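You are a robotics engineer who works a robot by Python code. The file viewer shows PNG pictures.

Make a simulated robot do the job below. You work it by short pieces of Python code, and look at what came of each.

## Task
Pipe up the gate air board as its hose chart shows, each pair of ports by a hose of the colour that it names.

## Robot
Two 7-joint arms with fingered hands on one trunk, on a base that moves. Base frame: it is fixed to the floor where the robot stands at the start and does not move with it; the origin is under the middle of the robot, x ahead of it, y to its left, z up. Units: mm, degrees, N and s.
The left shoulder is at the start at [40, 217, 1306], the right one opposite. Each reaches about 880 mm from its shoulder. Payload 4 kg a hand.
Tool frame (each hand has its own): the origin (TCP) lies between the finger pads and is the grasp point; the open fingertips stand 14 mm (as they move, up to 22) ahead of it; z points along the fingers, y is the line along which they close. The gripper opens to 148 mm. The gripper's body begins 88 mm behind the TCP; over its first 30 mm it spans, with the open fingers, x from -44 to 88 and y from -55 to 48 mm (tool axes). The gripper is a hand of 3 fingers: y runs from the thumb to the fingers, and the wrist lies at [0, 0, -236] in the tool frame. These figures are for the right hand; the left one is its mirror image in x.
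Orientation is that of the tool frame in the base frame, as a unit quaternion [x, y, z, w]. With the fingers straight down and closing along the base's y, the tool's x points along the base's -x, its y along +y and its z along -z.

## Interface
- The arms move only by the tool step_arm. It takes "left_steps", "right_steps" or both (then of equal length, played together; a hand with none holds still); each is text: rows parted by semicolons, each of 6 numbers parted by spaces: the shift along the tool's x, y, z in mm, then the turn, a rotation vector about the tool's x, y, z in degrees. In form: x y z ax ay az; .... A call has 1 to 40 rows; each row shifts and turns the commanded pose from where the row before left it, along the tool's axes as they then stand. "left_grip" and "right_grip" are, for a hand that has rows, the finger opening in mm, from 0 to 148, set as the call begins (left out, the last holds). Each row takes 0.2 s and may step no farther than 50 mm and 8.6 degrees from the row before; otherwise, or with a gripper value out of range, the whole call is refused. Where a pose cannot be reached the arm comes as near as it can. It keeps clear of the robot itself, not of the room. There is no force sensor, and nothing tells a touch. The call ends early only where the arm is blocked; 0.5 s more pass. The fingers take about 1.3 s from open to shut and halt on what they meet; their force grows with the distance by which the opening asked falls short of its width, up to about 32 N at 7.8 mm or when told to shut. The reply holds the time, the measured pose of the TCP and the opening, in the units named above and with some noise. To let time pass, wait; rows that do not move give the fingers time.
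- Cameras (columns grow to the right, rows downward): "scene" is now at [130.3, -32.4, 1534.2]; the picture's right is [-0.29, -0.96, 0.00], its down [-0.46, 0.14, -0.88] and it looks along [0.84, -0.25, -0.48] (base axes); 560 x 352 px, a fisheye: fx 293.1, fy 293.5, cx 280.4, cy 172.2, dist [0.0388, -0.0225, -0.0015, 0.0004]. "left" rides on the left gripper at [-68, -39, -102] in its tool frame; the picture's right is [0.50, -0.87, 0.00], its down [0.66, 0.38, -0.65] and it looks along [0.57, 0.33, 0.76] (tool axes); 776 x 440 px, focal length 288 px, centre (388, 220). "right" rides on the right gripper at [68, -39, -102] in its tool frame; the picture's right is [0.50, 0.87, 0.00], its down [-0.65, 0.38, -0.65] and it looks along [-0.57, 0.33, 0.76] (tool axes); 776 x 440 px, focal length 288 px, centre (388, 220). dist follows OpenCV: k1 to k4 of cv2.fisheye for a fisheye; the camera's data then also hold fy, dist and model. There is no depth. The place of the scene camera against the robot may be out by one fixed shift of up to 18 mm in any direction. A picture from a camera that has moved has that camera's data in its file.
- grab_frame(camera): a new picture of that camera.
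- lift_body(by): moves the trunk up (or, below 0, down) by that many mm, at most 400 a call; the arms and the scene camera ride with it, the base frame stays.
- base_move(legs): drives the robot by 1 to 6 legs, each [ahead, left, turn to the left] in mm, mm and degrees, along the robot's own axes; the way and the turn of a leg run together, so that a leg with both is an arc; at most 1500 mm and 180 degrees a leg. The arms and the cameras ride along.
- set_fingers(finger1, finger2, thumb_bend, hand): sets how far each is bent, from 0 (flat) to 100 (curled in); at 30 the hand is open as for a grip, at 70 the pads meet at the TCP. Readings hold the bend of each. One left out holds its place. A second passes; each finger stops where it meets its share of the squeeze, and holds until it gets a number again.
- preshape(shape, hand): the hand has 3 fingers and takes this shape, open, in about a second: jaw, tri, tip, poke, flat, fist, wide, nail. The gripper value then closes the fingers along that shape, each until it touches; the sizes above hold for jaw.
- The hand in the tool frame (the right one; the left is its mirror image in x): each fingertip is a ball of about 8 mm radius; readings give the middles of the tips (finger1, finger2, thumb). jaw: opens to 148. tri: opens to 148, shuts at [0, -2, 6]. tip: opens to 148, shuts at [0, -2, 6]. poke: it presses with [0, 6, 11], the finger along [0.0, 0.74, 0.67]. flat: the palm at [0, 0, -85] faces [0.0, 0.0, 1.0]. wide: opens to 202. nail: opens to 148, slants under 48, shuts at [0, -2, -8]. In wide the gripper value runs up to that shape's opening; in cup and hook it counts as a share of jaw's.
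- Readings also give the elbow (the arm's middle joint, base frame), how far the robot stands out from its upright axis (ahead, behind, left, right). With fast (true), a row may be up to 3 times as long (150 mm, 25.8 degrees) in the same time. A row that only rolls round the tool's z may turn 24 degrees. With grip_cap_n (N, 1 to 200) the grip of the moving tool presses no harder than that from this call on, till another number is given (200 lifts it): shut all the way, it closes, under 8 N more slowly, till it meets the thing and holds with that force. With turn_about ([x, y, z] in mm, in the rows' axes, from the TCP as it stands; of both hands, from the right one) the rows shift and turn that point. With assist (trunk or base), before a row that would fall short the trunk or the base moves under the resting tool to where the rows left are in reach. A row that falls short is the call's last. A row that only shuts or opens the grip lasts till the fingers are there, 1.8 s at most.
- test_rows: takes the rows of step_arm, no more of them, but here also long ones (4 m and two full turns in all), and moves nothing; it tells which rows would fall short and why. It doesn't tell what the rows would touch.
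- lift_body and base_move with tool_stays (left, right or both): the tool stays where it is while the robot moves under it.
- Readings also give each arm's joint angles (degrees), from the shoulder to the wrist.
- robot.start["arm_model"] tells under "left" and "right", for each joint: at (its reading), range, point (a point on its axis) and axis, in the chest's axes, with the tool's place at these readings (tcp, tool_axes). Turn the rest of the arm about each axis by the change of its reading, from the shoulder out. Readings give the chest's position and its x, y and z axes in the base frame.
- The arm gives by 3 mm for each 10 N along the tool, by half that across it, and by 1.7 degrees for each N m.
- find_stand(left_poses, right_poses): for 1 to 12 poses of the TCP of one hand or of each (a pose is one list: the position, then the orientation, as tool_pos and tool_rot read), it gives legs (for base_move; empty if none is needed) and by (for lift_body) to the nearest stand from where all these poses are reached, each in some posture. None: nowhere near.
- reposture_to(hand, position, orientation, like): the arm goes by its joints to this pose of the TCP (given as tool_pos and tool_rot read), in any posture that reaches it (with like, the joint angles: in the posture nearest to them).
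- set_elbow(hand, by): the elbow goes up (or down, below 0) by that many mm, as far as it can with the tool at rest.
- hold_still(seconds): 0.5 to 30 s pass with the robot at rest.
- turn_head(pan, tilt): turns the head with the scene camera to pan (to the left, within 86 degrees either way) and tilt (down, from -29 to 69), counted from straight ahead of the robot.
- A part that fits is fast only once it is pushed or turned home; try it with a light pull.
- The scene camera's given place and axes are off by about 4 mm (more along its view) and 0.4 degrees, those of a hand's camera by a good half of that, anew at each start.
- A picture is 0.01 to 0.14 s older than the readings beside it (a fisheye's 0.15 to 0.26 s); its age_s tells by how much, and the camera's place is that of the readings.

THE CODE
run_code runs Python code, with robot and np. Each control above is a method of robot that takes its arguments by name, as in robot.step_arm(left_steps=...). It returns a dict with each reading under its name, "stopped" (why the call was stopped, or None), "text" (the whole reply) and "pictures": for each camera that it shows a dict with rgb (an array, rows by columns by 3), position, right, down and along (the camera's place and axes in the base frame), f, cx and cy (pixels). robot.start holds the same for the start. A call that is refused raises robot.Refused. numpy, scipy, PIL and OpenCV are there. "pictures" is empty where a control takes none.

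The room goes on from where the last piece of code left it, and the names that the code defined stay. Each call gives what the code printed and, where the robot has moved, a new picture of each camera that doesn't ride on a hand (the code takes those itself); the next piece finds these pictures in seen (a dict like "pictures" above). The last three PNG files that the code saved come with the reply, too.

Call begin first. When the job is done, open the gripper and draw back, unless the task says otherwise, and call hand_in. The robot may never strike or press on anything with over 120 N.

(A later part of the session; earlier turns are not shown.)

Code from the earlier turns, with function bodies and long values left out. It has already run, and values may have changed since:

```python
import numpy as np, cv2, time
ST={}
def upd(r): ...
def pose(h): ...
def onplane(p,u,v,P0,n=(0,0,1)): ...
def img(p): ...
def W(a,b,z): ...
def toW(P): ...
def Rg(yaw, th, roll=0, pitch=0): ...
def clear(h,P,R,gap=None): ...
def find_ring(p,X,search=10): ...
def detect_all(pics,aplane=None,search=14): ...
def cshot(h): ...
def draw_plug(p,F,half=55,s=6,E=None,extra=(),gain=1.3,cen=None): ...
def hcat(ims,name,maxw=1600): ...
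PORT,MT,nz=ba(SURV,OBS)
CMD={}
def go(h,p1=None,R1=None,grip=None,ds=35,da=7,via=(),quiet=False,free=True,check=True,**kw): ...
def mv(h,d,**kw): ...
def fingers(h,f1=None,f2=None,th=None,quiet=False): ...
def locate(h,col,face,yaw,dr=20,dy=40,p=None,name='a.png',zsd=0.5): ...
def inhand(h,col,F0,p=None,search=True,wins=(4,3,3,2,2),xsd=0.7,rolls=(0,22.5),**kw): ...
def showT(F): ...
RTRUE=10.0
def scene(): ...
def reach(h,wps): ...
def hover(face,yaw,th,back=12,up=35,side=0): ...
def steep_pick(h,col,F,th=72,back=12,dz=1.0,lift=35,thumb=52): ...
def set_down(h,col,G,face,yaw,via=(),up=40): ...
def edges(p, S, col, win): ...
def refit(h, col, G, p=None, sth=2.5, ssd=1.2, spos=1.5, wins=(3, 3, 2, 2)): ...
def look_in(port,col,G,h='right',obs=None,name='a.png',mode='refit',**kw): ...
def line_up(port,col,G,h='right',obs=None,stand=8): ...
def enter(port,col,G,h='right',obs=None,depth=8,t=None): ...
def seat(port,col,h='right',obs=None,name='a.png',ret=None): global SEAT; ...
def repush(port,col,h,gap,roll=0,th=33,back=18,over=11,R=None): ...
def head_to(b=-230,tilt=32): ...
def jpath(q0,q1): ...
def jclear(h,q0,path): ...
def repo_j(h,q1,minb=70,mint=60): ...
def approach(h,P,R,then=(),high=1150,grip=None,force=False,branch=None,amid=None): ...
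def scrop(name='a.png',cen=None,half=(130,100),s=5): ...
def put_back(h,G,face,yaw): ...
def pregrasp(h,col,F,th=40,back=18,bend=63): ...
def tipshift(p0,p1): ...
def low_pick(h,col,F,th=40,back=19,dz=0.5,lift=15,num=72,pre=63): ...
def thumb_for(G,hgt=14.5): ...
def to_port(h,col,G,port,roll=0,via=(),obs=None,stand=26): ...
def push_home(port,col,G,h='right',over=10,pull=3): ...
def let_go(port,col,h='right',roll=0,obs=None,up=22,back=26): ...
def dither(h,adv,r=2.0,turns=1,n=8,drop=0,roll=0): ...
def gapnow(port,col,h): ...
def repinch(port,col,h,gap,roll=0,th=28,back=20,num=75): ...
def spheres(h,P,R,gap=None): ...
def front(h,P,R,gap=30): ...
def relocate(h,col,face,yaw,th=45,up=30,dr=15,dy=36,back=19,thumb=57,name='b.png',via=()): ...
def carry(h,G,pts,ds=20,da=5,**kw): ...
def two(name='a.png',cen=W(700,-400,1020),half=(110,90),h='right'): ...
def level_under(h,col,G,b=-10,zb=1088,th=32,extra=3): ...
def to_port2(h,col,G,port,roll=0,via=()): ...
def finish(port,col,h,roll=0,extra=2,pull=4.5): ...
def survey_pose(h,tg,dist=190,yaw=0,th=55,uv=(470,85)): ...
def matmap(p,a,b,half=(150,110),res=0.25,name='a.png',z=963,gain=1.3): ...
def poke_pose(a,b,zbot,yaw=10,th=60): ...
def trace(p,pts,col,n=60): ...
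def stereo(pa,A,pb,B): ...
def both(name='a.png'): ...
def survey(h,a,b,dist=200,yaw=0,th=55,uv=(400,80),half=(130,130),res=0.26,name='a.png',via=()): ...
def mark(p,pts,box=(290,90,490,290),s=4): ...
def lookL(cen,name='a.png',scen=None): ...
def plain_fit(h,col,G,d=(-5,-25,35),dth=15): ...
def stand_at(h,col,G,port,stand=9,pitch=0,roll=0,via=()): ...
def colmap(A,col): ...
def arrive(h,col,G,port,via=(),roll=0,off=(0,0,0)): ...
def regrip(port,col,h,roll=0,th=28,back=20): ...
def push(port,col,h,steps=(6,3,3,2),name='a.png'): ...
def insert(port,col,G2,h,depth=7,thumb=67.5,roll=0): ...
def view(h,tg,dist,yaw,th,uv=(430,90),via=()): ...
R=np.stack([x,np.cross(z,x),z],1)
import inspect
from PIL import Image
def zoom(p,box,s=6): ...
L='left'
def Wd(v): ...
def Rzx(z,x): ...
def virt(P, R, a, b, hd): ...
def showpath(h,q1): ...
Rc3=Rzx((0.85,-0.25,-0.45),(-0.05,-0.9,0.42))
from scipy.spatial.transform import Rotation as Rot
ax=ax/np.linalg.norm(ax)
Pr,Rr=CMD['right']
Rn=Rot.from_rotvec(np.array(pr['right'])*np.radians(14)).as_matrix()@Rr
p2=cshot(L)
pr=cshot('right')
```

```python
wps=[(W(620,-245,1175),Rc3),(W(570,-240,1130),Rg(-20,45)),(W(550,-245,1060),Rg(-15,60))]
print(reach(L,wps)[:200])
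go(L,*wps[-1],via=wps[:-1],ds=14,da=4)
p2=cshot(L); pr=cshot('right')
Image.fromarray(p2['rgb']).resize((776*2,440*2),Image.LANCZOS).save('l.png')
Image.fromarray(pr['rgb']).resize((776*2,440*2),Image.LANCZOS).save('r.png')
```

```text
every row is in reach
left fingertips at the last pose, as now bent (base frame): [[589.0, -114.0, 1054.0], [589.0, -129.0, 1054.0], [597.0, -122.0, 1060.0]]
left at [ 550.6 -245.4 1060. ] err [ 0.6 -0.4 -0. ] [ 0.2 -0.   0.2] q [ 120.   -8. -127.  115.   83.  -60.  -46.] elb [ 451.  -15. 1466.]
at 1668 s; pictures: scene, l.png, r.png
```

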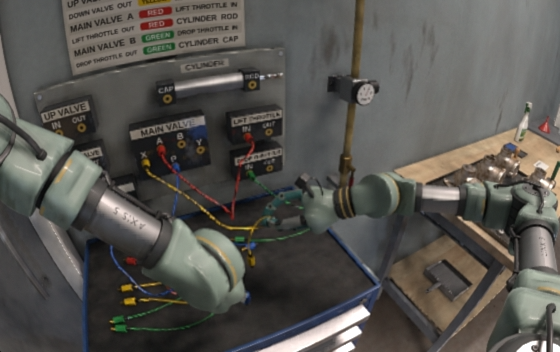

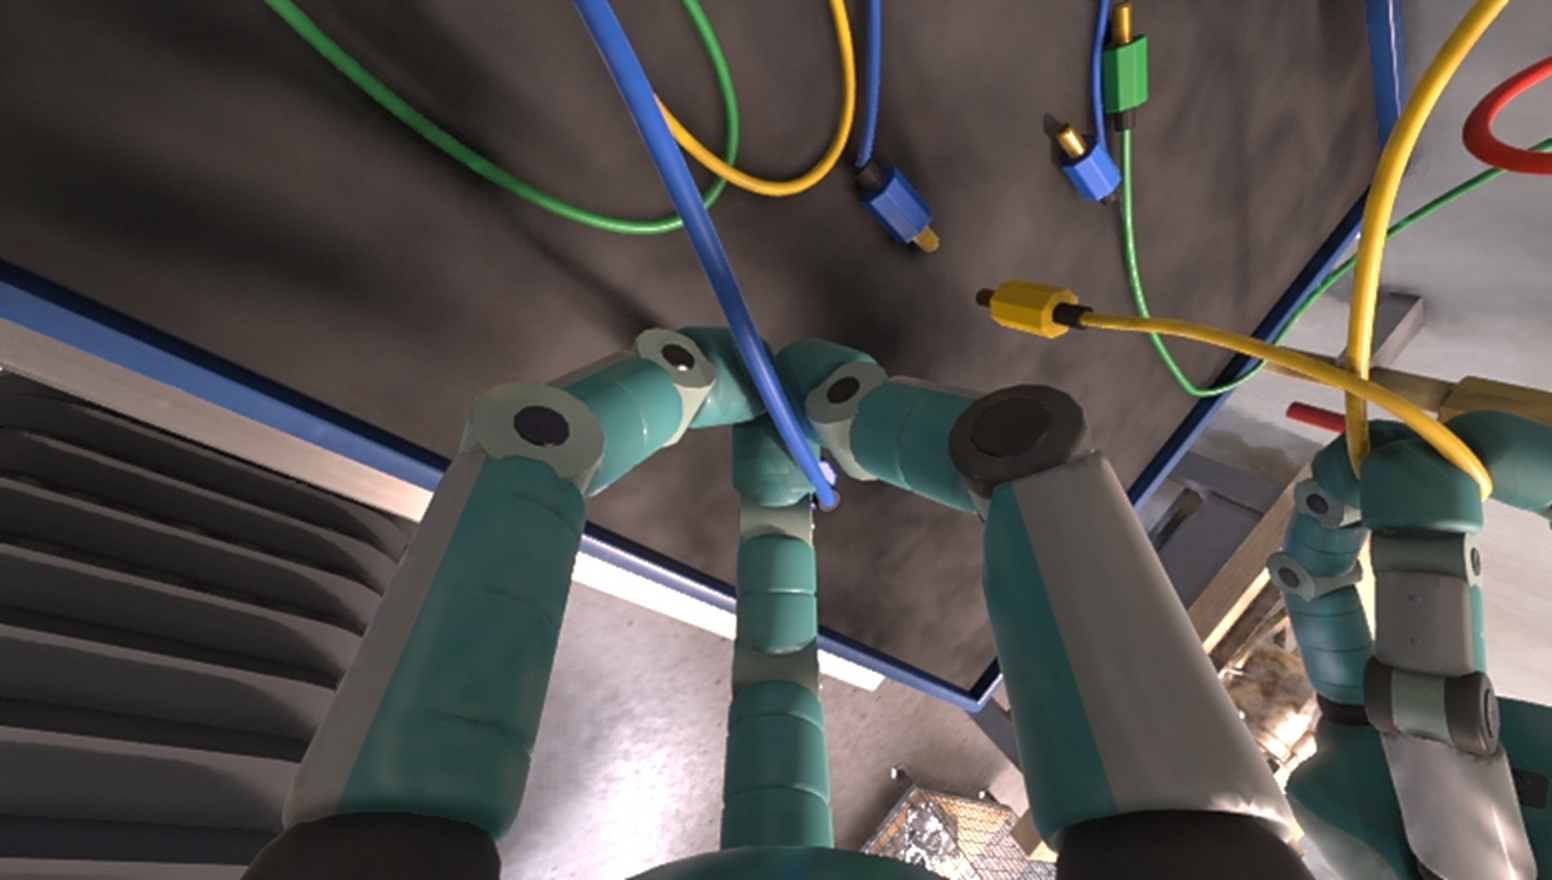

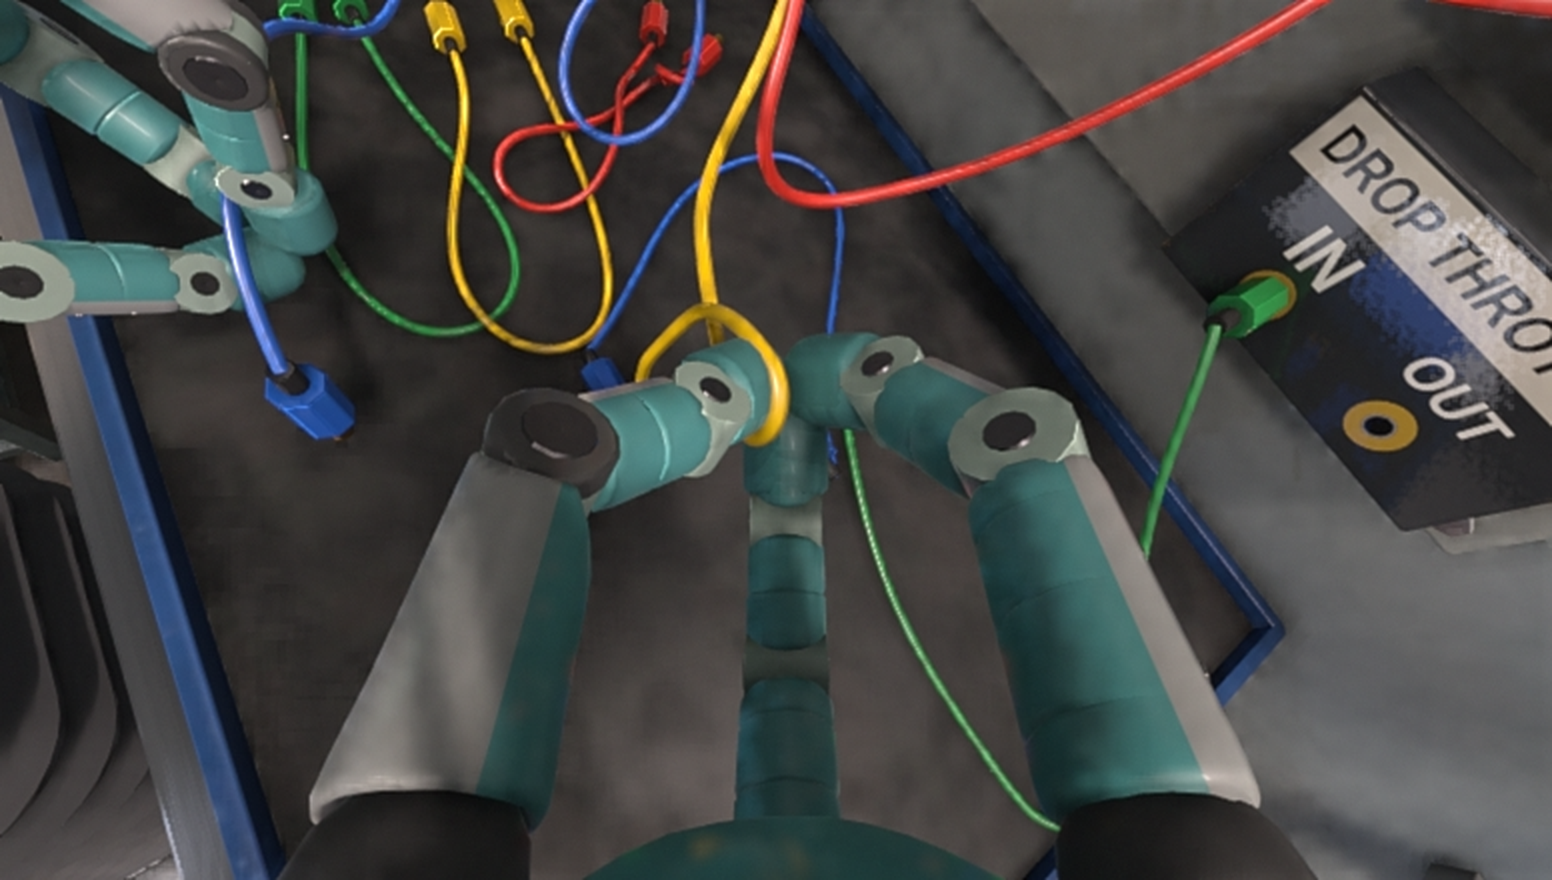

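```python
Rl=Rg(-15,66)
wps=[(W(562,-245,1015),Rg(-15,63)),(W(564,-222,998),Rl),(W(565,-205,990),Rl)]
print(reach(L,wps)[:200])
go(L,*wps[-1],via=wps[:-1],ds=8,da=4)
pa=cshot('right')
fingers(L,58,58,52)
go(L,W(545,-203,1040),Rl,via=[(W(550,-204,1002),Rl)],ds=10)
p2=cshot(L); pr=cshot('right')
Image.fromarray(p2['rgb']).resize((776*2,440*2),Image.LANCZOS).save('l.png')
hcat([Image.fromarray(pa['rgb']),Image.fromarray(pr['rgb'])],'r.png')
```

```text
every row is in reach
left fingertips at the last pose, as now bent (base frame): [[595.0, -71.0, 984.0], [594.0, -85.0, 984.0], [603.0, -80.0, 989.0]]
left at [ 565.8 -205.5  991.1] err [ 0.8 -0.5  1.1] [ 0.1  0.1 -0. ] q [ 108.   -1. -130.  111.   80.  -59.  -55.] elb [ 485.   29. 1395.]
left bend [57.0, 57.0, 52.0] tips [[-27.7, 16.2, 6.4], [27.9, 15.5, 6.2], [0.3, -41.0, 6.0]]
left at [ 544.6 -202.8 1040.9] err [-0.4  0.2  0.9] [0.1 0.  0.1] q [ 116.   -0. -127.  117.   86.  -60.  -54.] elb [ 468.   33. 1446.]
at 1676 s; pictures: scene, l.png, r.png
```

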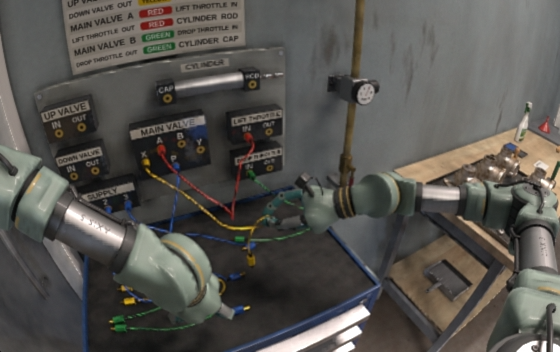

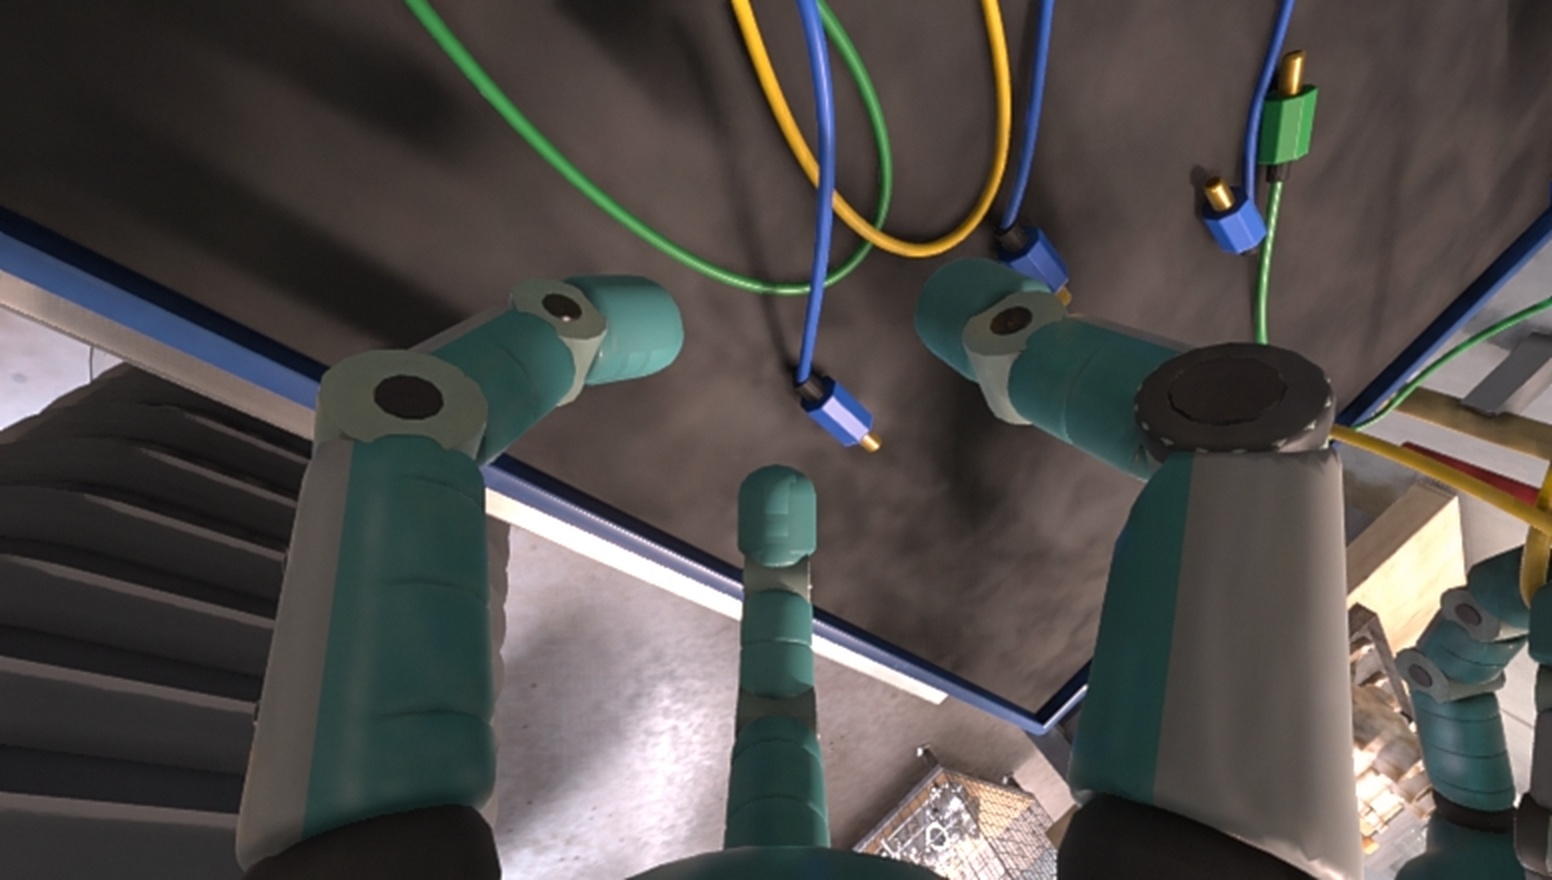

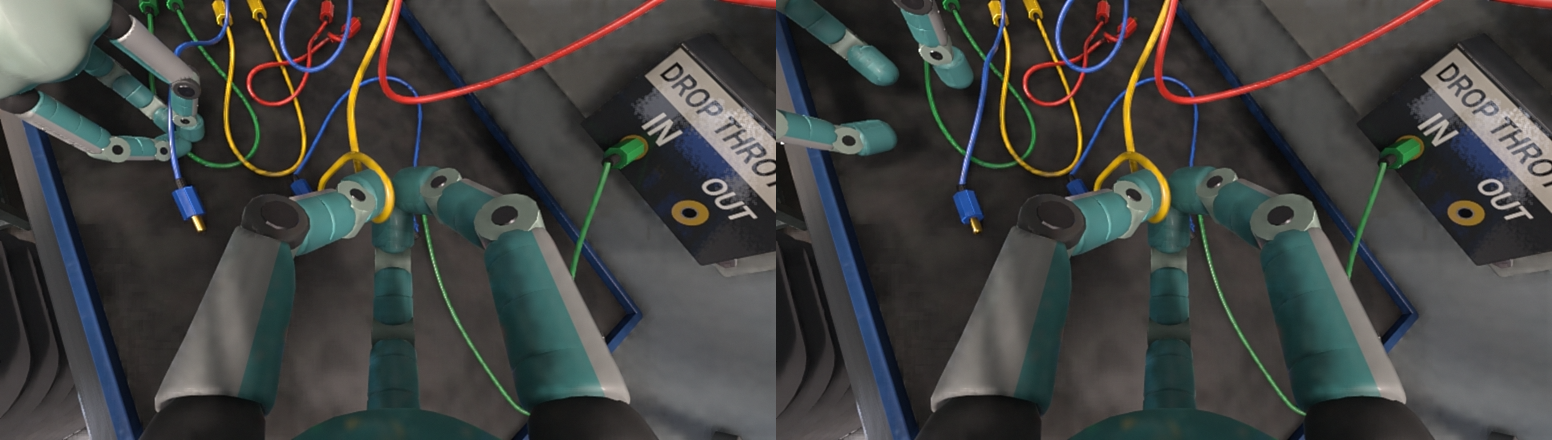

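```python
pl=cshot(L)
f0=toW(onplane(pl,860/2,433/2,W(0,0,968))); r0=toW(onplane(pl,815/2,393/2,W(0,0,968))); print(f0,r0, np.degrees(np.arctan2(*(f0-r0)[[1,0]])))
F=locate(L,'blue',W(*f0),-90,dr=15,dy=40,name='a.png')
print({k:v for k,v in F.items() if k not in('pic','E')})
go('right',W(655,-425,1190),R if False else CMD['right'][1],ds=18)
for yw in (-90,):
    P_,R_=hover(W(*f0),yw,45,19,30,side=-8); P2,R2=hover(W(*f0),yw,37,19,0)
    print(reach(L,[(W(545,-230,1060),Rg(-50,55)),(P_,R_),(P2,R2)])[:300])
```

```text
[ 548.3 -280.7  968. ] [ 549.4 -252.2  968. ] -92.35876067234676
score 1.19 face [ 548.8 -277.1  967.9] yaw -92.3 pitch -0.4 n 55 18 med 0.15 inl 1.00 sd [0.1 0.2 0.2 1.7 0.4 0.3]
{'P': array([ 595.3, -153.6,  967.9]), 'R': array([[ 0.2,  1. ,  0. ],
       [-1. ,  0.2, -0. ],
       [-0. , -0. ,  1. ]]), 'D': {'L': 24.0, 'rc': 8.6, 'Ls': 14.0, 'rs': 3.55, 'lt': 1.4, 'rt': 2.55, 'Lb': 10.0, 'rb': 4.2}, 'n': 55, 'nstem': 18, 'med': 0.1469918712608356, 'inl': 1.0, 'sd': array([0.1, 0.2, 0.2, 1.7, 0.4, 0.3, 0. , 0. , 0. ]), 'tip': array([ 597.7, -167.4,  967.8]), 'cams': [{'position': array([ 572.9,  -12.6, 1145.9]), 'right': array([ 0.8, -0.5,  0.3]), 'down': array([-0.6, -0.6,  0.4]), 'along': array([-0. , -0.6, -0.8]), 'f': 288.2, 'cx': 388.0, 'cy': 220.0, 'age_s': 0.041, 'rgb': array([[[27, 25, 24],
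        [28, 26, 25],
        [28, 26, 24],
        ...,
        [35, 31, 30],
        [36, 31, 30],
        [35, 31, 29]],

       [[28, 25, 24],
        [29, 26, 24],
        [28, 26, 24],
        ...,
        [35, 31, 30],
        [35, 31, 30],
        [36, 32, 30]],

       [[29, 26, 25],
        [30, 27, 25],
        [27, 25, 22],
        ...,
        [39, 35, 33],
        [36, 33, 31],
        [37, 33, 31]],

       ...,

       [[50, 49, 48],
        [49, 47, 47],
        [49, 47, 48],
        ...,
        [79, 71, 67],
        [82, 74, 70],
        [62, 54, 50]],

       [[50, 49, 48],
        [50, 48, 48],
        [49, 47, 47],
        ...,
        [62, 55, 50],
        [75, 67, 62],
        [62, 53, 49]],

       [[49, 46, 46],
        [49, 47, 47],
        [49, 47, 47],
        ...,
        [71, 64, 58],
        [79, 71, 66],
        [91, 80, 76]]], shape=(440, 776, 3), dtype=uint8), 'tool': (array([ 575.3,  -82.1, 1040.8]), array([[-0. , -0.9,  0.4],
       [-1. ,  0. , -0. ],
       [-0. , -0.4, -0.9]])), 'hand': 'left', 'tips': array([[-27.4,  16. ,   6. ],
       [ 27.9,  15.5,   6.2],
       [  0.3, -41. ,   6. ]])}], 'off': array([[-0.,  0.,  0.]]), 'score': np.float64(1.1851325244903566), 'yaw': -92.26874577506949}
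right at [ 654.9 -424.6 1189. ] err [-0.1  0.4 -1. ] [ 0.2  0.  -0.1] q [  81.   73.  -80.  107.  -70.   36. -122.] elb [ 270. -721. 1284.]
every row is in reach
left fingertips at the last pose, as now bent (base frame): [[619.0, -130.0, 964.0], [565.0, -141.0, 964.0], [599.0, -169.0, 1010.0]]
at 1679 s; pictures: scene, a.png
```

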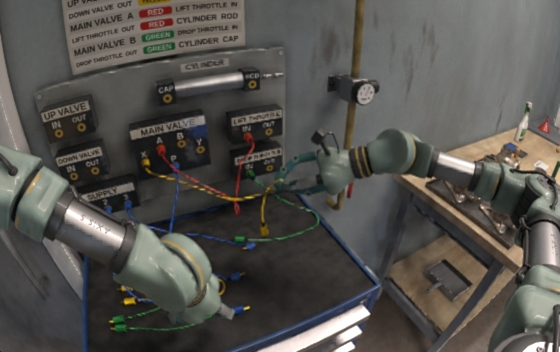

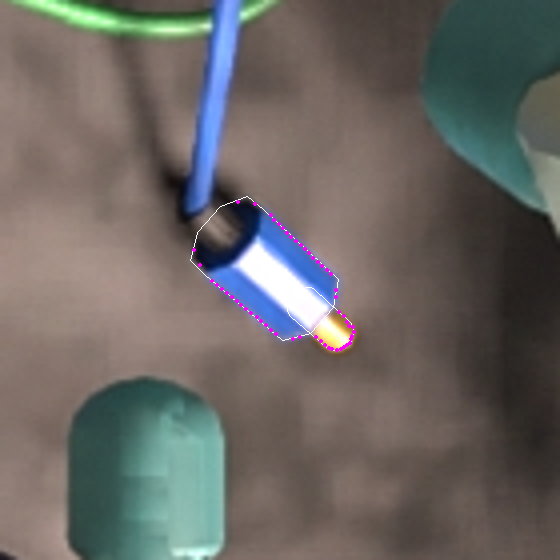

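```python
F=relocate(L,'blue',F['P'],F['yaw'],via=[(W(545,-230,1060),Rg(-50,55))])
print(ST['left_joint angles'])
```

```text
left at [ 542.  -259.5 1010.4] err [0.6 2.2 0. ] [ 0.4  0.1 -0.2] q [ 108.    7. -141.  103.   38.   10. -130.] elb [ 486.   88. 1390.]
score 1.14 face [ 550.5 -278.9  967.9] yaw -92.3 pitch -0.2 n 65 30 med 0.16 inl 0.98 sd [0.1 0.1 0.2 1.9 0.4 0.3]
[107.7, 7.3, -141.2, 102.6, 37.8, 10.5, -129.4]
at 1685 s; pictures: scene, b.png
```

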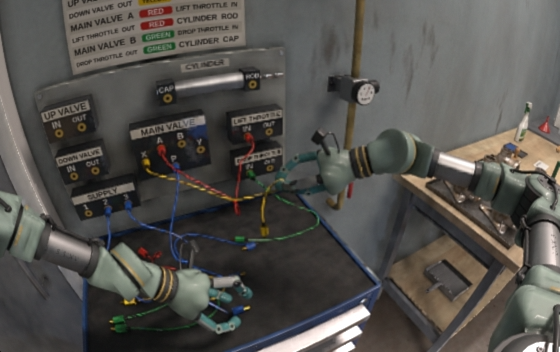

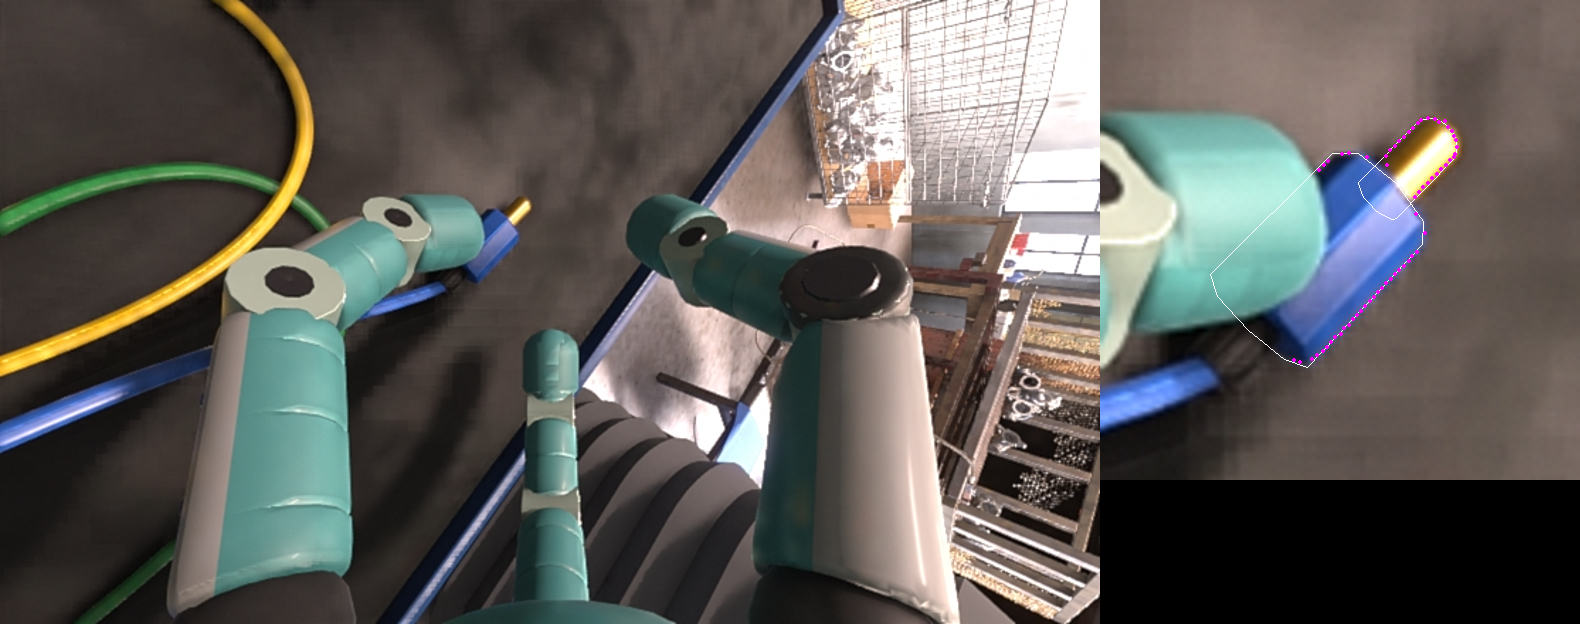

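```python
G=low_pick(L,'blue',F,th=37,dz=0.0)
print(ST['left_fingertips'], ST['left_joint angles'])
p=cshot(L); img(p).resize((1164,660),Image.BICUBIC).save('c.png')
```

```text
score 1.14 face [ 548.9 -283.2  967.7] yaw -90.7 pitch -0.2 n 71 26 med 0.17 inl 0.93 sd [0.1 0.2 0.3 1.3 0.4 0.4]
left at [ 549.6 -265.8  980.6] err [-0.2  0.2  0.2] [-0.  -0.1  0.1] q [  95.   14. -133.   98.   34.    9. -135.] elb [ 492.  125. 1311.]
left bend [70.0, 63.0, 55.0] tips [[-7.4, 2.7, 6.0], [18.1, 8.6, 9.1], [0.2, -34.4, 6.3]]
   in tool: face [ 4.3 -5.4 28.3] tip [  4.6 -13.5  39.8] theta 35.2 side 1.2 pinch [-22.    0.5   4.2] n 45 19 med 0.07 sd [0.2 0.4 0.4 3.6 0.5 0.5]
[[-9.0, 1.6, 7.1], [18.2, 6.2, 8.7], [-0.6, -23.2, 6.4]] [97.1, 14.3, -133.3, 99.8, 34.4, 9.4, -134.1]
at 1694 s; pictures: scene, b.png, c.png
```

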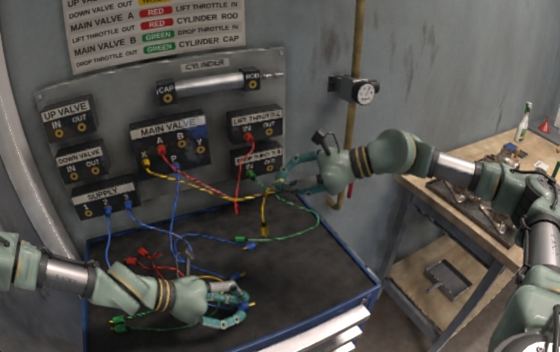

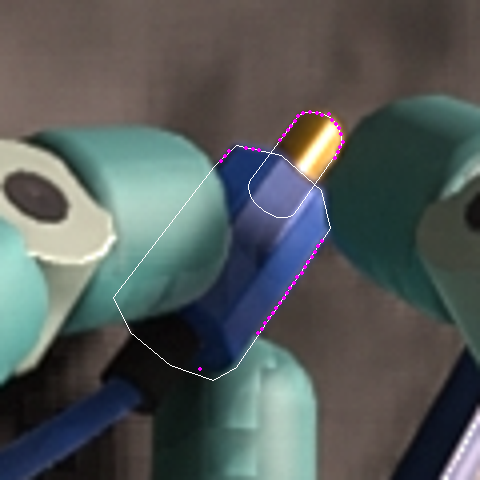

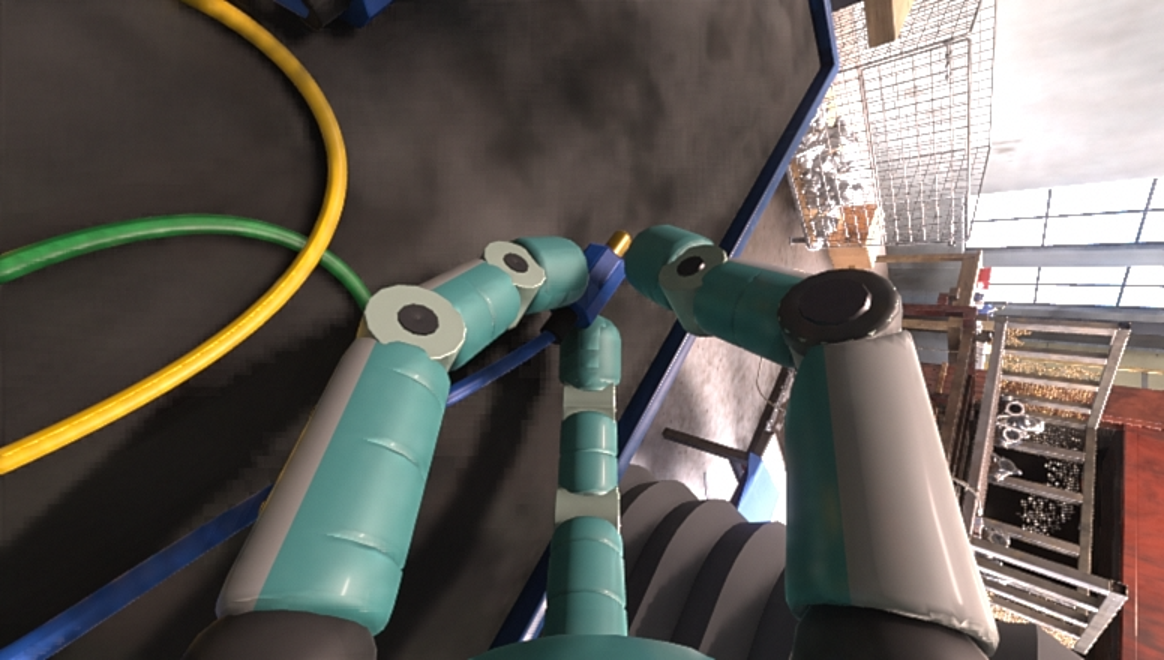

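```python
mv(L,W(0,0,-13)-W(0,0,0),ds=6)
fingers(L,58,58,55)
mv(L,W(0,0,45)-W(0,0,0),ds=10)
F=locate(L,'blue',F['P'],F['yaw'],name='a.png')
print('MT',MT)
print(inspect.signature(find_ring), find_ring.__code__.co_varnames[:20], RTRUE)
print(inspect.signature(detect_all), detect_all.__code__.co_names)
```

```text
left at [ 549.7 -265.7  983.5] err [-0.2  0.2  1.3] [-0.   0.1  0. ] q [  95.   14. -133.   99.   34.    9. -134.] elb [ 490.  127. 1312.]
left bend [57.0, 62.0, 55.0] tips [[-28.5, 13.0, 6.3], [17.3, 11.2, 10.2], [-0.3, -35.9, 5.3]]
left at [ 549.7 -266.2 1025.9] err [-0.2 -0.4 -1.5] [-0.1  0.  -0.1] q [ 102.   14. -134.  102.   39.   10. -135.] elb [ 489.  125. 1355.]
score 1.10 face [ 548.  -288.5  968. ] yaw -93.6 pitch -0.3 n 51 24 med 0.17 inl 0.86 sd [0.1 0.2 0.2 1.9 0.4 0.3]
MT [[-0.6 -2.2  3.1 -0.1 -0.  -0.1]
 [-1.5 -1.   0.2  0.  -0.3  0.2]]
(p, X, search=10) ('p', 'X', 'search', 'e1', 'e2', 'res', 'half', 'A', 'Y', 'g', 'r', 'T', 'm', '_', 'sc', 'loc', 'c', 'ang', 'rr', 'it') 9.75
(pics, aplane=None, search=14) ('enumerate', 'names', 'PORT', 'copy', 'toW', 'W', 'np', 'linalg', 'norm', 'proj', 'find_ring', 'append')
at 1699 s; pictures: scene, a.png
```

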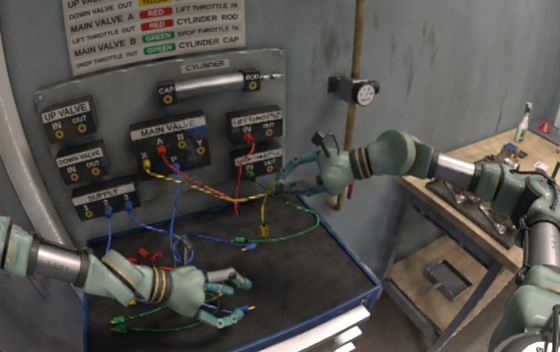

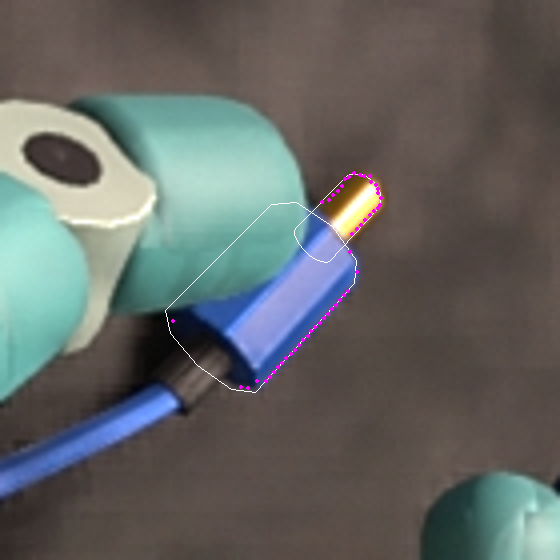

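```python
G=steep_pick(L,'blue',F,th=60,back=14,dz=1.0,lift=12)
print(ST['left_fingertips'])
set_down(L,'blue',G,W(572,-295,968),-103,up=12)
```

```text
left at [ 548. -283.  981.] err [-0.4 -1.5  1.1] [-0.1 -0.   0.1] q [ 112.   -8. -147.   94.    4.   13.  -86.] elb [ 477.  -10. 1409.]
left bend [64.0, 70.0, 52.0] tips [[-16.8, 7.4, 7.6], [8.7, 0.9, 5.4], [0.3, -40.8, 5.9]]
   in tool: face [-2.9 -4.  17.2] tip [ -2.7 -16.2  24.1] theta 60.5 side 0.9 pinch [-12.9   0.3   4.7] n 65 42 med 0.20 sd [0.2 0.2 0.4 2.4 0.6 0.4]
[[-16.4, 6.4, 7.7], [10.2, 3.4, 5.7], [0.3, -40.8, 5.9]]
left at [ 570.9 -283.8  994.7] err [-0.9 -1.2  0.2] [ 0.1 -0.1  0.3] q [ 110.   -7. -145.   85.  -11.   28.  -88.] elb [ 482.   -3. 1401.]
   in tool: face [-2.8 -4.1 17.3] tip [ -2.5 -16.3  24.2] theta 60.6 side 1.2 pinch [-13.   -0.1   4.8] n 63 42 med 0.14 sd [0.3 0.2 0.5 2.8 0.6 0.4]
at 1711 s; pictures: scene, b.png
```

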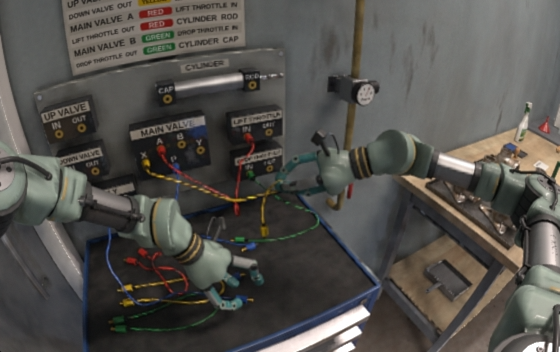

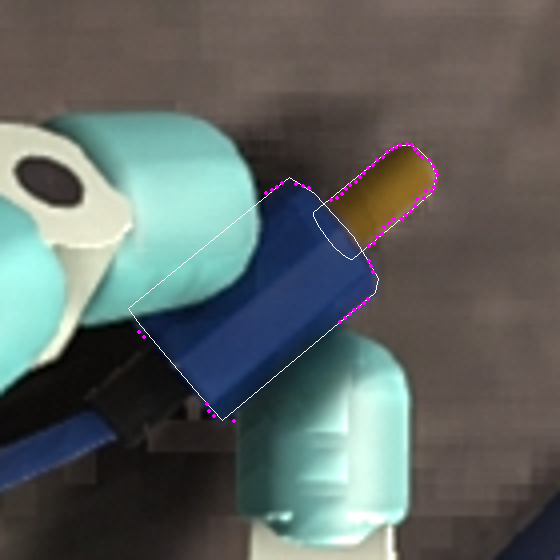

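```python
F=relocate(L,'blue',W(572,-295,968),-103,name='a.png')
G=low_pick(L,'blue',F,th=37,dz=0.3)
print(ST['left_fingertips'], ST['left_joint angles'])
```

```text
left at [ 568.8 -278.4 1010.3] err [ 1.2  0.1 -0.1] [0.4 0.1 0.1] q [  99.    8. -130.   86.  -23.   30.  -91.] elb [ 493.   87. 1342.]
score 1.03 face [ 569.4 -293.7  968. ] yaw -118.4 pitch -0.2 n 63 26 med 0.19 inl 0.95 sd [0.1 0.1 0.2 1.8 0.4 0.2]
score 1.38 face [ 570.5 -295.   967.9] yaw -118.0 pitch -0.2 n 69 28 med 0.24 inl 0.81 sd [0.2 0.1 0.3 1.6 0.4 0.3]
left at [ 579.8 -280.3  979.9] err [ 0.3 -0.4 -0.8] [0.1 0.  0.1] q [  86.    6. -121.   62.  -31.   62. -119.] elb [ 492.   68. 1257.]
left bend [70.0, 63.0, 56.0] tips [[-8.3, 1.5, 6.2], [17.6, 8.3, 9.0], [0.1, -33.6, 5.8]]
   in tool: face [ 2.6 -3.8 25.9] tip [  2.  -11.5  37.6] theta 33.4 side -2.4 pinch [-20.7  -0.1   2.5] n 55 25 med 0.19 sd [0.3 0.2 0.4 2.3 0.6 0.3]
[[-9.6, 2.7, 5.7], [17.6, 8.3, 9.0], [0.1, -23.0, 6.1]] [87.3, 6.6, -120.7, 64.0, -30.8, 61.3, -117.2]
at 1722 s; pictures: scene, a.png, b.png
```

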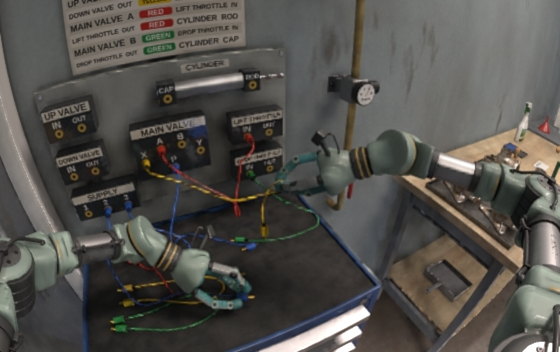

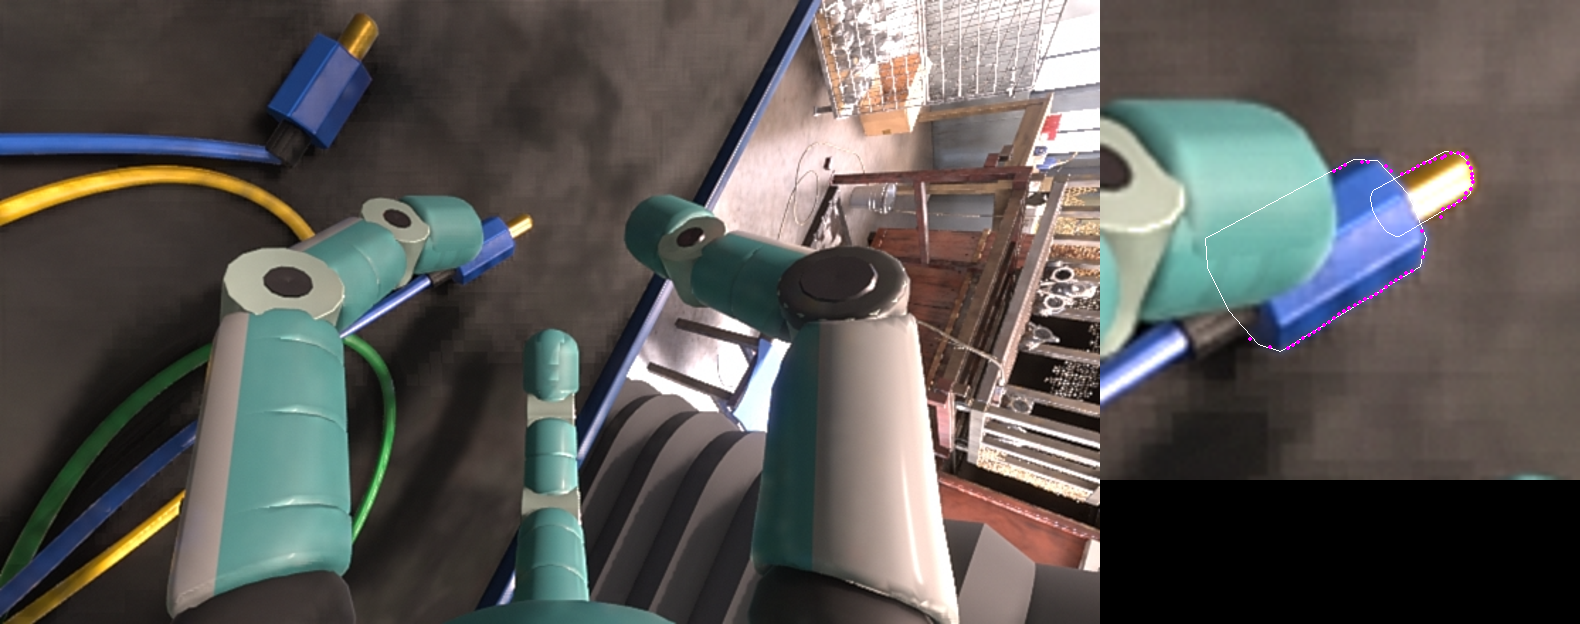

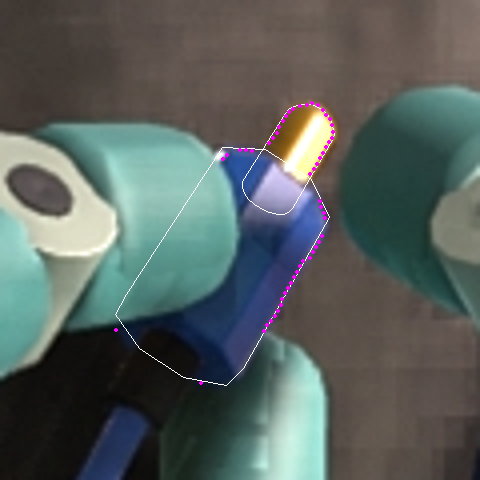

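```python
fingers(L,74,74)
p,G1=inhand(L,'blue',(G['Pt'],G['Rt']),dp=4,dx=0,dth=15,dsd=5); showT(G1)
i1=draw_plug(p,G1,55,5,G1['E'][0],gain=1.5)
fingers(L,67,None)
fingers(L,None,74)
fingers(L,74,74)
p,G2=inhand(L,'blue',(G['Pt'],G['Rt']),dp=4,dx=0,dth=15,dsd=5); showT(G2)
hcat([i1,draw_plug(p,G2,55,5,G2['E'][0],gain=1.5)],'a.png')
```

```text
left bend [70.0, 65.0, 62.0] tips [[-9.9, 0.0, 3.9], [16.4, 4.8, 8.6], [0.1, -23.0, 6.1]]
   in tool: face [ 1.6 -6.5 24.4] tip [  1.1 -15.1  35.4] theta 38.1 side -2.0 pinch [-19.8   0.8   4.2] n 51 27 med 0.10 sd [0.3 0.2 0.3 2.7 0.3 0.5]
left bend [67.0, 65.0, 62.0] tips [[-12.7, 7.0, 5.9], [16.4, 4.8, 8.6], [0.1, -23.0, 6.1]]
left bend [67.0, 74.0, 62.0] tips [[-12.3, 7.5, 6.3], [2.0, 0.8, 1.2], [0.1, -23.0, 6.1]]
left bend [70.0, 73.0, 62.0] tips [[-6.8, 4.3, 4.3], [3.3, -0.9, 1.2], [0.1, -23.0, 6.1]]
   no fit
Traceback (most recent call last):
  File "code265", line 8, in <module>
    hcat([i1,draw_plug(p,G2,55,5,G2['E'][0],gain=1.5)],'a.png')
                                 ~~^^^^^
TypeError: 'NoneType' object is not subscriptable
at 1728 s; pictures: scene
```

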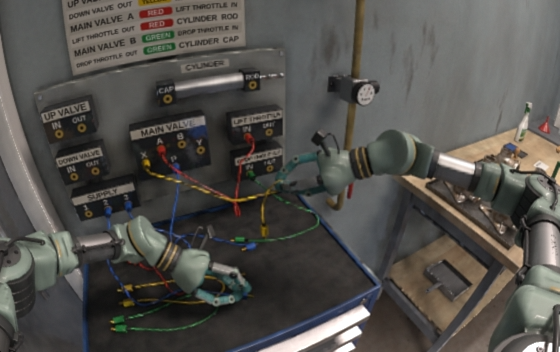

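```python
fingers(L,58,58,55)
mv(L,W(0,0,25)-W(0,0,0),ds=10)
F=locate(L,'blue',F['P'],F['yaw'],name='a.png')
# probe the mat 45 mm ahead of the plug (free mat)
fw=F['R'][:,0]
P0,R0=CMD[L]
fingers(L,63,63,55)
Rp=Rg(F['yaw'],37); Pp=F['P']+fw*55
go(L,np.r_[Pp[:2],1010],Rp,ds=20,quiet=True)
for z in (986,984,982.5,981,980,979,978):
    go(L,np.r_[Pp[:2],z],Rp,ds=6,quiet=True,free=False)
    robot.hold_still(seconds=0.5); r=upd(robot.hold_still(seconds=0.5))
    print(z, round(pose(L)[0][2],1), ST['left_fingertips'][:2], ST['left_bend'])
go(L,np.r_[Pp[:2],1015],Rp,ds=10,quiet=True)
```

```text
left bend [57.0, 57.0, 55.0] tips [[-27.3, 16.1, 6.5], [27.8, 15.8, 5.8], [-0.2, -35.1, 5.8]]
left at [ 579.1 -280.5 1020. ] err [-0.3 -0.7 -0.5] [ 0.1 -0.1  0.1] q [  90.    8. -120.   67.  -31.   61. -115.] elb [ 497.   77. 1287.]
score 0.74 face [ 579.4 -299.5  968. ] yaw -118.5 pitch -0.3 n 51 22 med 0.16 inl 0.94 sd [0.1 0.1 0.2 1.9 0.4 0.3]
left bend [63.0, 63.0, 55.0] tips [[-17.7, 10.9, 5.5], [18.0, 9.0, 5.9], [-0.2, -35.1, 5.8]]
986 986.1 [[-17.7, 10.9, 5.5], [18.0, 9.0, 5.9]] [63.0, 63.0, 55.0]
984 984.2 [[-17.7, 10.9, 5.5], [18.0, 9.0, 5.9]] [63.0, 63.0, 55.0]
982.5 982.6 [[-17.7, 10.9, 5.5], [18.0, 9.0, 5.9]] [63.0, 63.0, 55.0]
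981 981.5 [[-18.2, 10.0, 6.4], [18.0, 9.0, 5.9]] [63.0, 63.0, 55.0]
980 979.5 [[-17.7, 11.5, 5.6], [18.0, 9.0, 5.9]] [63.0, 63.0, 55.0]
979 980.2 [[-25.0, 8.5, 6.6], [18.0, 9.2, 5.5]] [60.0, 64.0, 55.0]
978 980.5 [[-7.9, 12.3, 4.4], [18.9, 10.6, 5.9]] [68.0, 63.0, 55.0]
at 1746 s; pictures: scene, a.png
```

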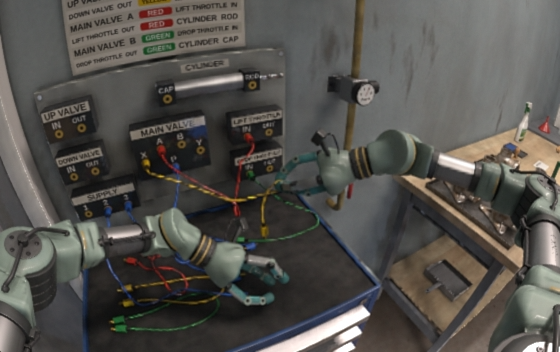

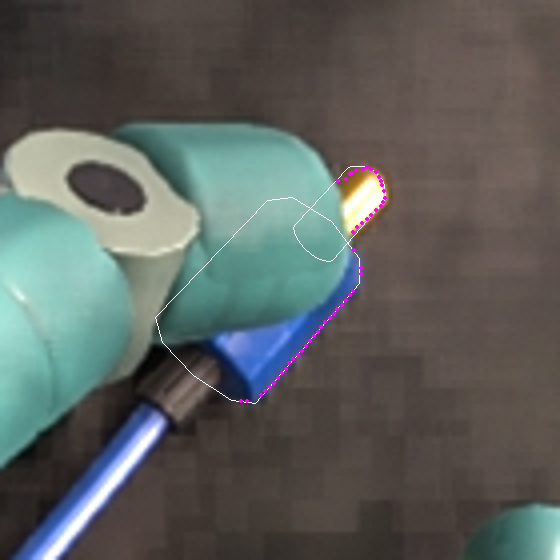

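```python
F=relocate(L,'blue',F['P'],F['yaw'],name='a.png')
G=low_pick(L,'blue',F,th=37,dz=2.0)
print(ST['left_fingertips'], ST['left_joint angles'])
```

```text
left at [ 579.4 -283.2 1009.9] err [-0.1 -0.7 -0.5] [-0.3  0.2  0.2] q [  93.    4. -124.   68.  -34.   58. -109.] elb [ 496.   61. 1307.]
score 1.10 face [ 579.7 -297.6  967.9] yaw -119.8 pitch -0.3 n 54 21 med 0.32 inl 0.94 sd [0.1 0.1 0.2 1.9 0.4 0.3]
score 1.34 face [ 579.4 -299.7  968.1] yaw -119.0 pitch 0.1 n 66 27 med 0.25 inl 0.80 sd [0.2 0.1 0.3 1.6 0.4 0.4]
left at [ 589.3 -285.   982.6] err [0.9 0.  0.1] [-0.1  0.1 -0.2] q [  84.    4. -119.   56.  -34.   67. -121.] elb [ 491.   56. 1251.]
left bend [65.0, 67.0, 56.0] tips [[-15.3, 3.7, 8.2], [13.1, 3.1, 8.5], [-0.2, -33.7, 5.8]]
   in tool: face [-1.4 -2.3 26.8] tip [ -1.5 -10.4  38.2] theta 35.2 side -0.6 pinch [-18.3   1.2   5.8] n 53 25 med 0.28 sd [0.3 0.2 0.4 3.  0.7 0.4]
[[-15.3, 3.7, 8.2], [13.1, 3.1, 8.5], [-0.4, -22.7, 5.9]] [85.8, 4.5, -119.0, 58.0, -33.8, 67.0, -119.5]
at 1757 s; pictures: scene, a.png, b.png
```

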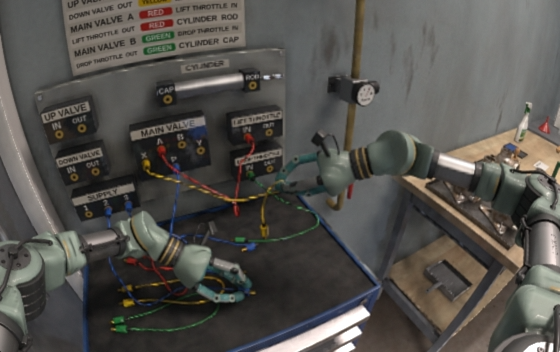

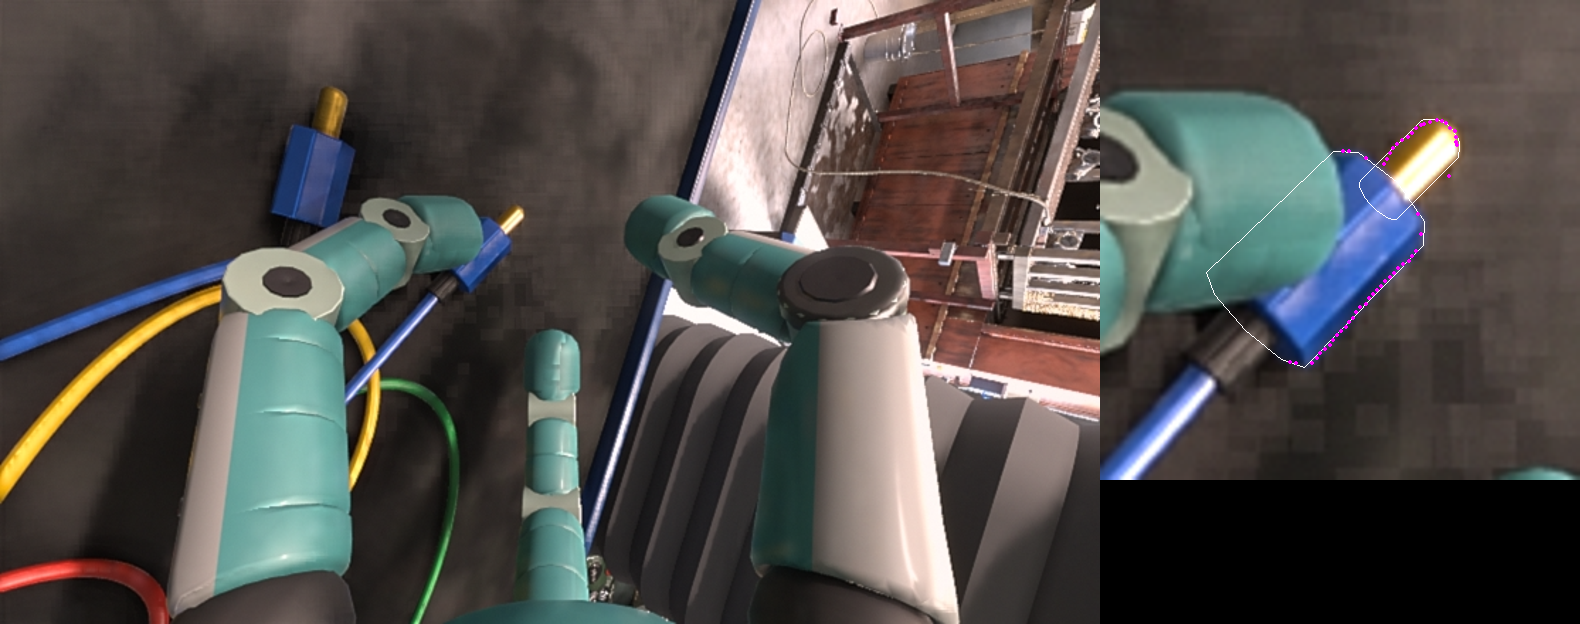

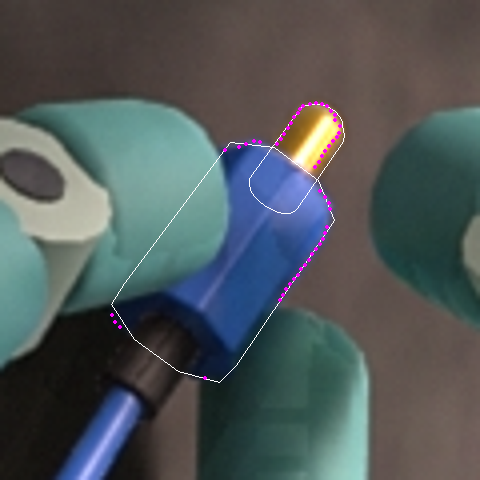

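```python
mv(L,W(0,0,-14)-W(0,0,0),ds=6)
fingers(L,61,61,55)
mv(L,W(0,0,25)-W(0,0,0),ds=10)
F=relocate(L,'blue',F['P'],F['yaw'],name='a.png')
G=low_pick(L,'blue',F,th=38,dz=0.9,pre=63)
print(ST['left_fingertips'], ST['left_joint angles'])
```

```text
left at [ 590.  -284.5  983. ] err [ 1.4  0.5 -0.3] [-0.1  0.1 -0.1] q [  85.    4. -122.   56.  -31.   67. -122.] elb [ 494.   51. 1257.]
left bend [61.0, 61.0, 55.0] tips [[-21.2, 11.6, 6.2], [21.1, 12.4, 5.9], [-0.6, -36.7, 6.2]]
left at [ 589.2 -285.8 1007.9] err [ 0.4 -0.9 -0.3] [-0.1  0.   0.1] q [  88.    4. -121.   60.  -31.   66. -120.] elb [ 499.   60. 1274.]
left at [ 581.8 -280.4 1010.8] err [1.5 0.1 0.4] [0.1 0.1 0.1] q [  94.    4. -125.   67.  -33.   60. -111.] elb [ 499.   60. 1308.]
score 0.95 face [ 581.1 -301.3  968. ] yaw -119.3 pitch -0.2 n 63 27 med 0.20 inl 0.92 sd [0.1 0.1 0.2 1.9 0.4 0.3]
score 1.35 face [ 582.1 -302.3  967.8] yaw -118.3 pitch -0.2 n 68 28 med 0.16 inl 0.84 sd [0.2 0.1 0.2 1.6 0.4 0.3]
left at [ 592.  -286.1  981.3] err [0.  1.2 0. ] [-0.1  0.2 -0.4] q [  85.    3. -121.   56.  -32.   66. -120.] elb [ 496.   51. 1254.]
left bend [67.0, 66.0, 56.0] tips [[-12.2, 2.9, 7.6], [13.9, 3.9, 8.4], [0.0, -34.0, 5.6]]
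   in tool: face [ 0.1 -4.7 27. ] tip [ -0.6 -12.6  38.6] theta 34.5 side -2.7 pinch [-19.6   0.2   3. ] n 53 26 med 0.17 sd [0.4 0.3 0.5 2.  0.5 0.4]
[[-12.2, 3.8, 8.8], [14.3, 4.0, 9.6], [-0.2, -22.4, 6.2]] [86.9, 3.8, -120.6, 57.9, -32.4, 66.1, -119.0]
at 1770 s; pictures: scene, a.png, b.png
```

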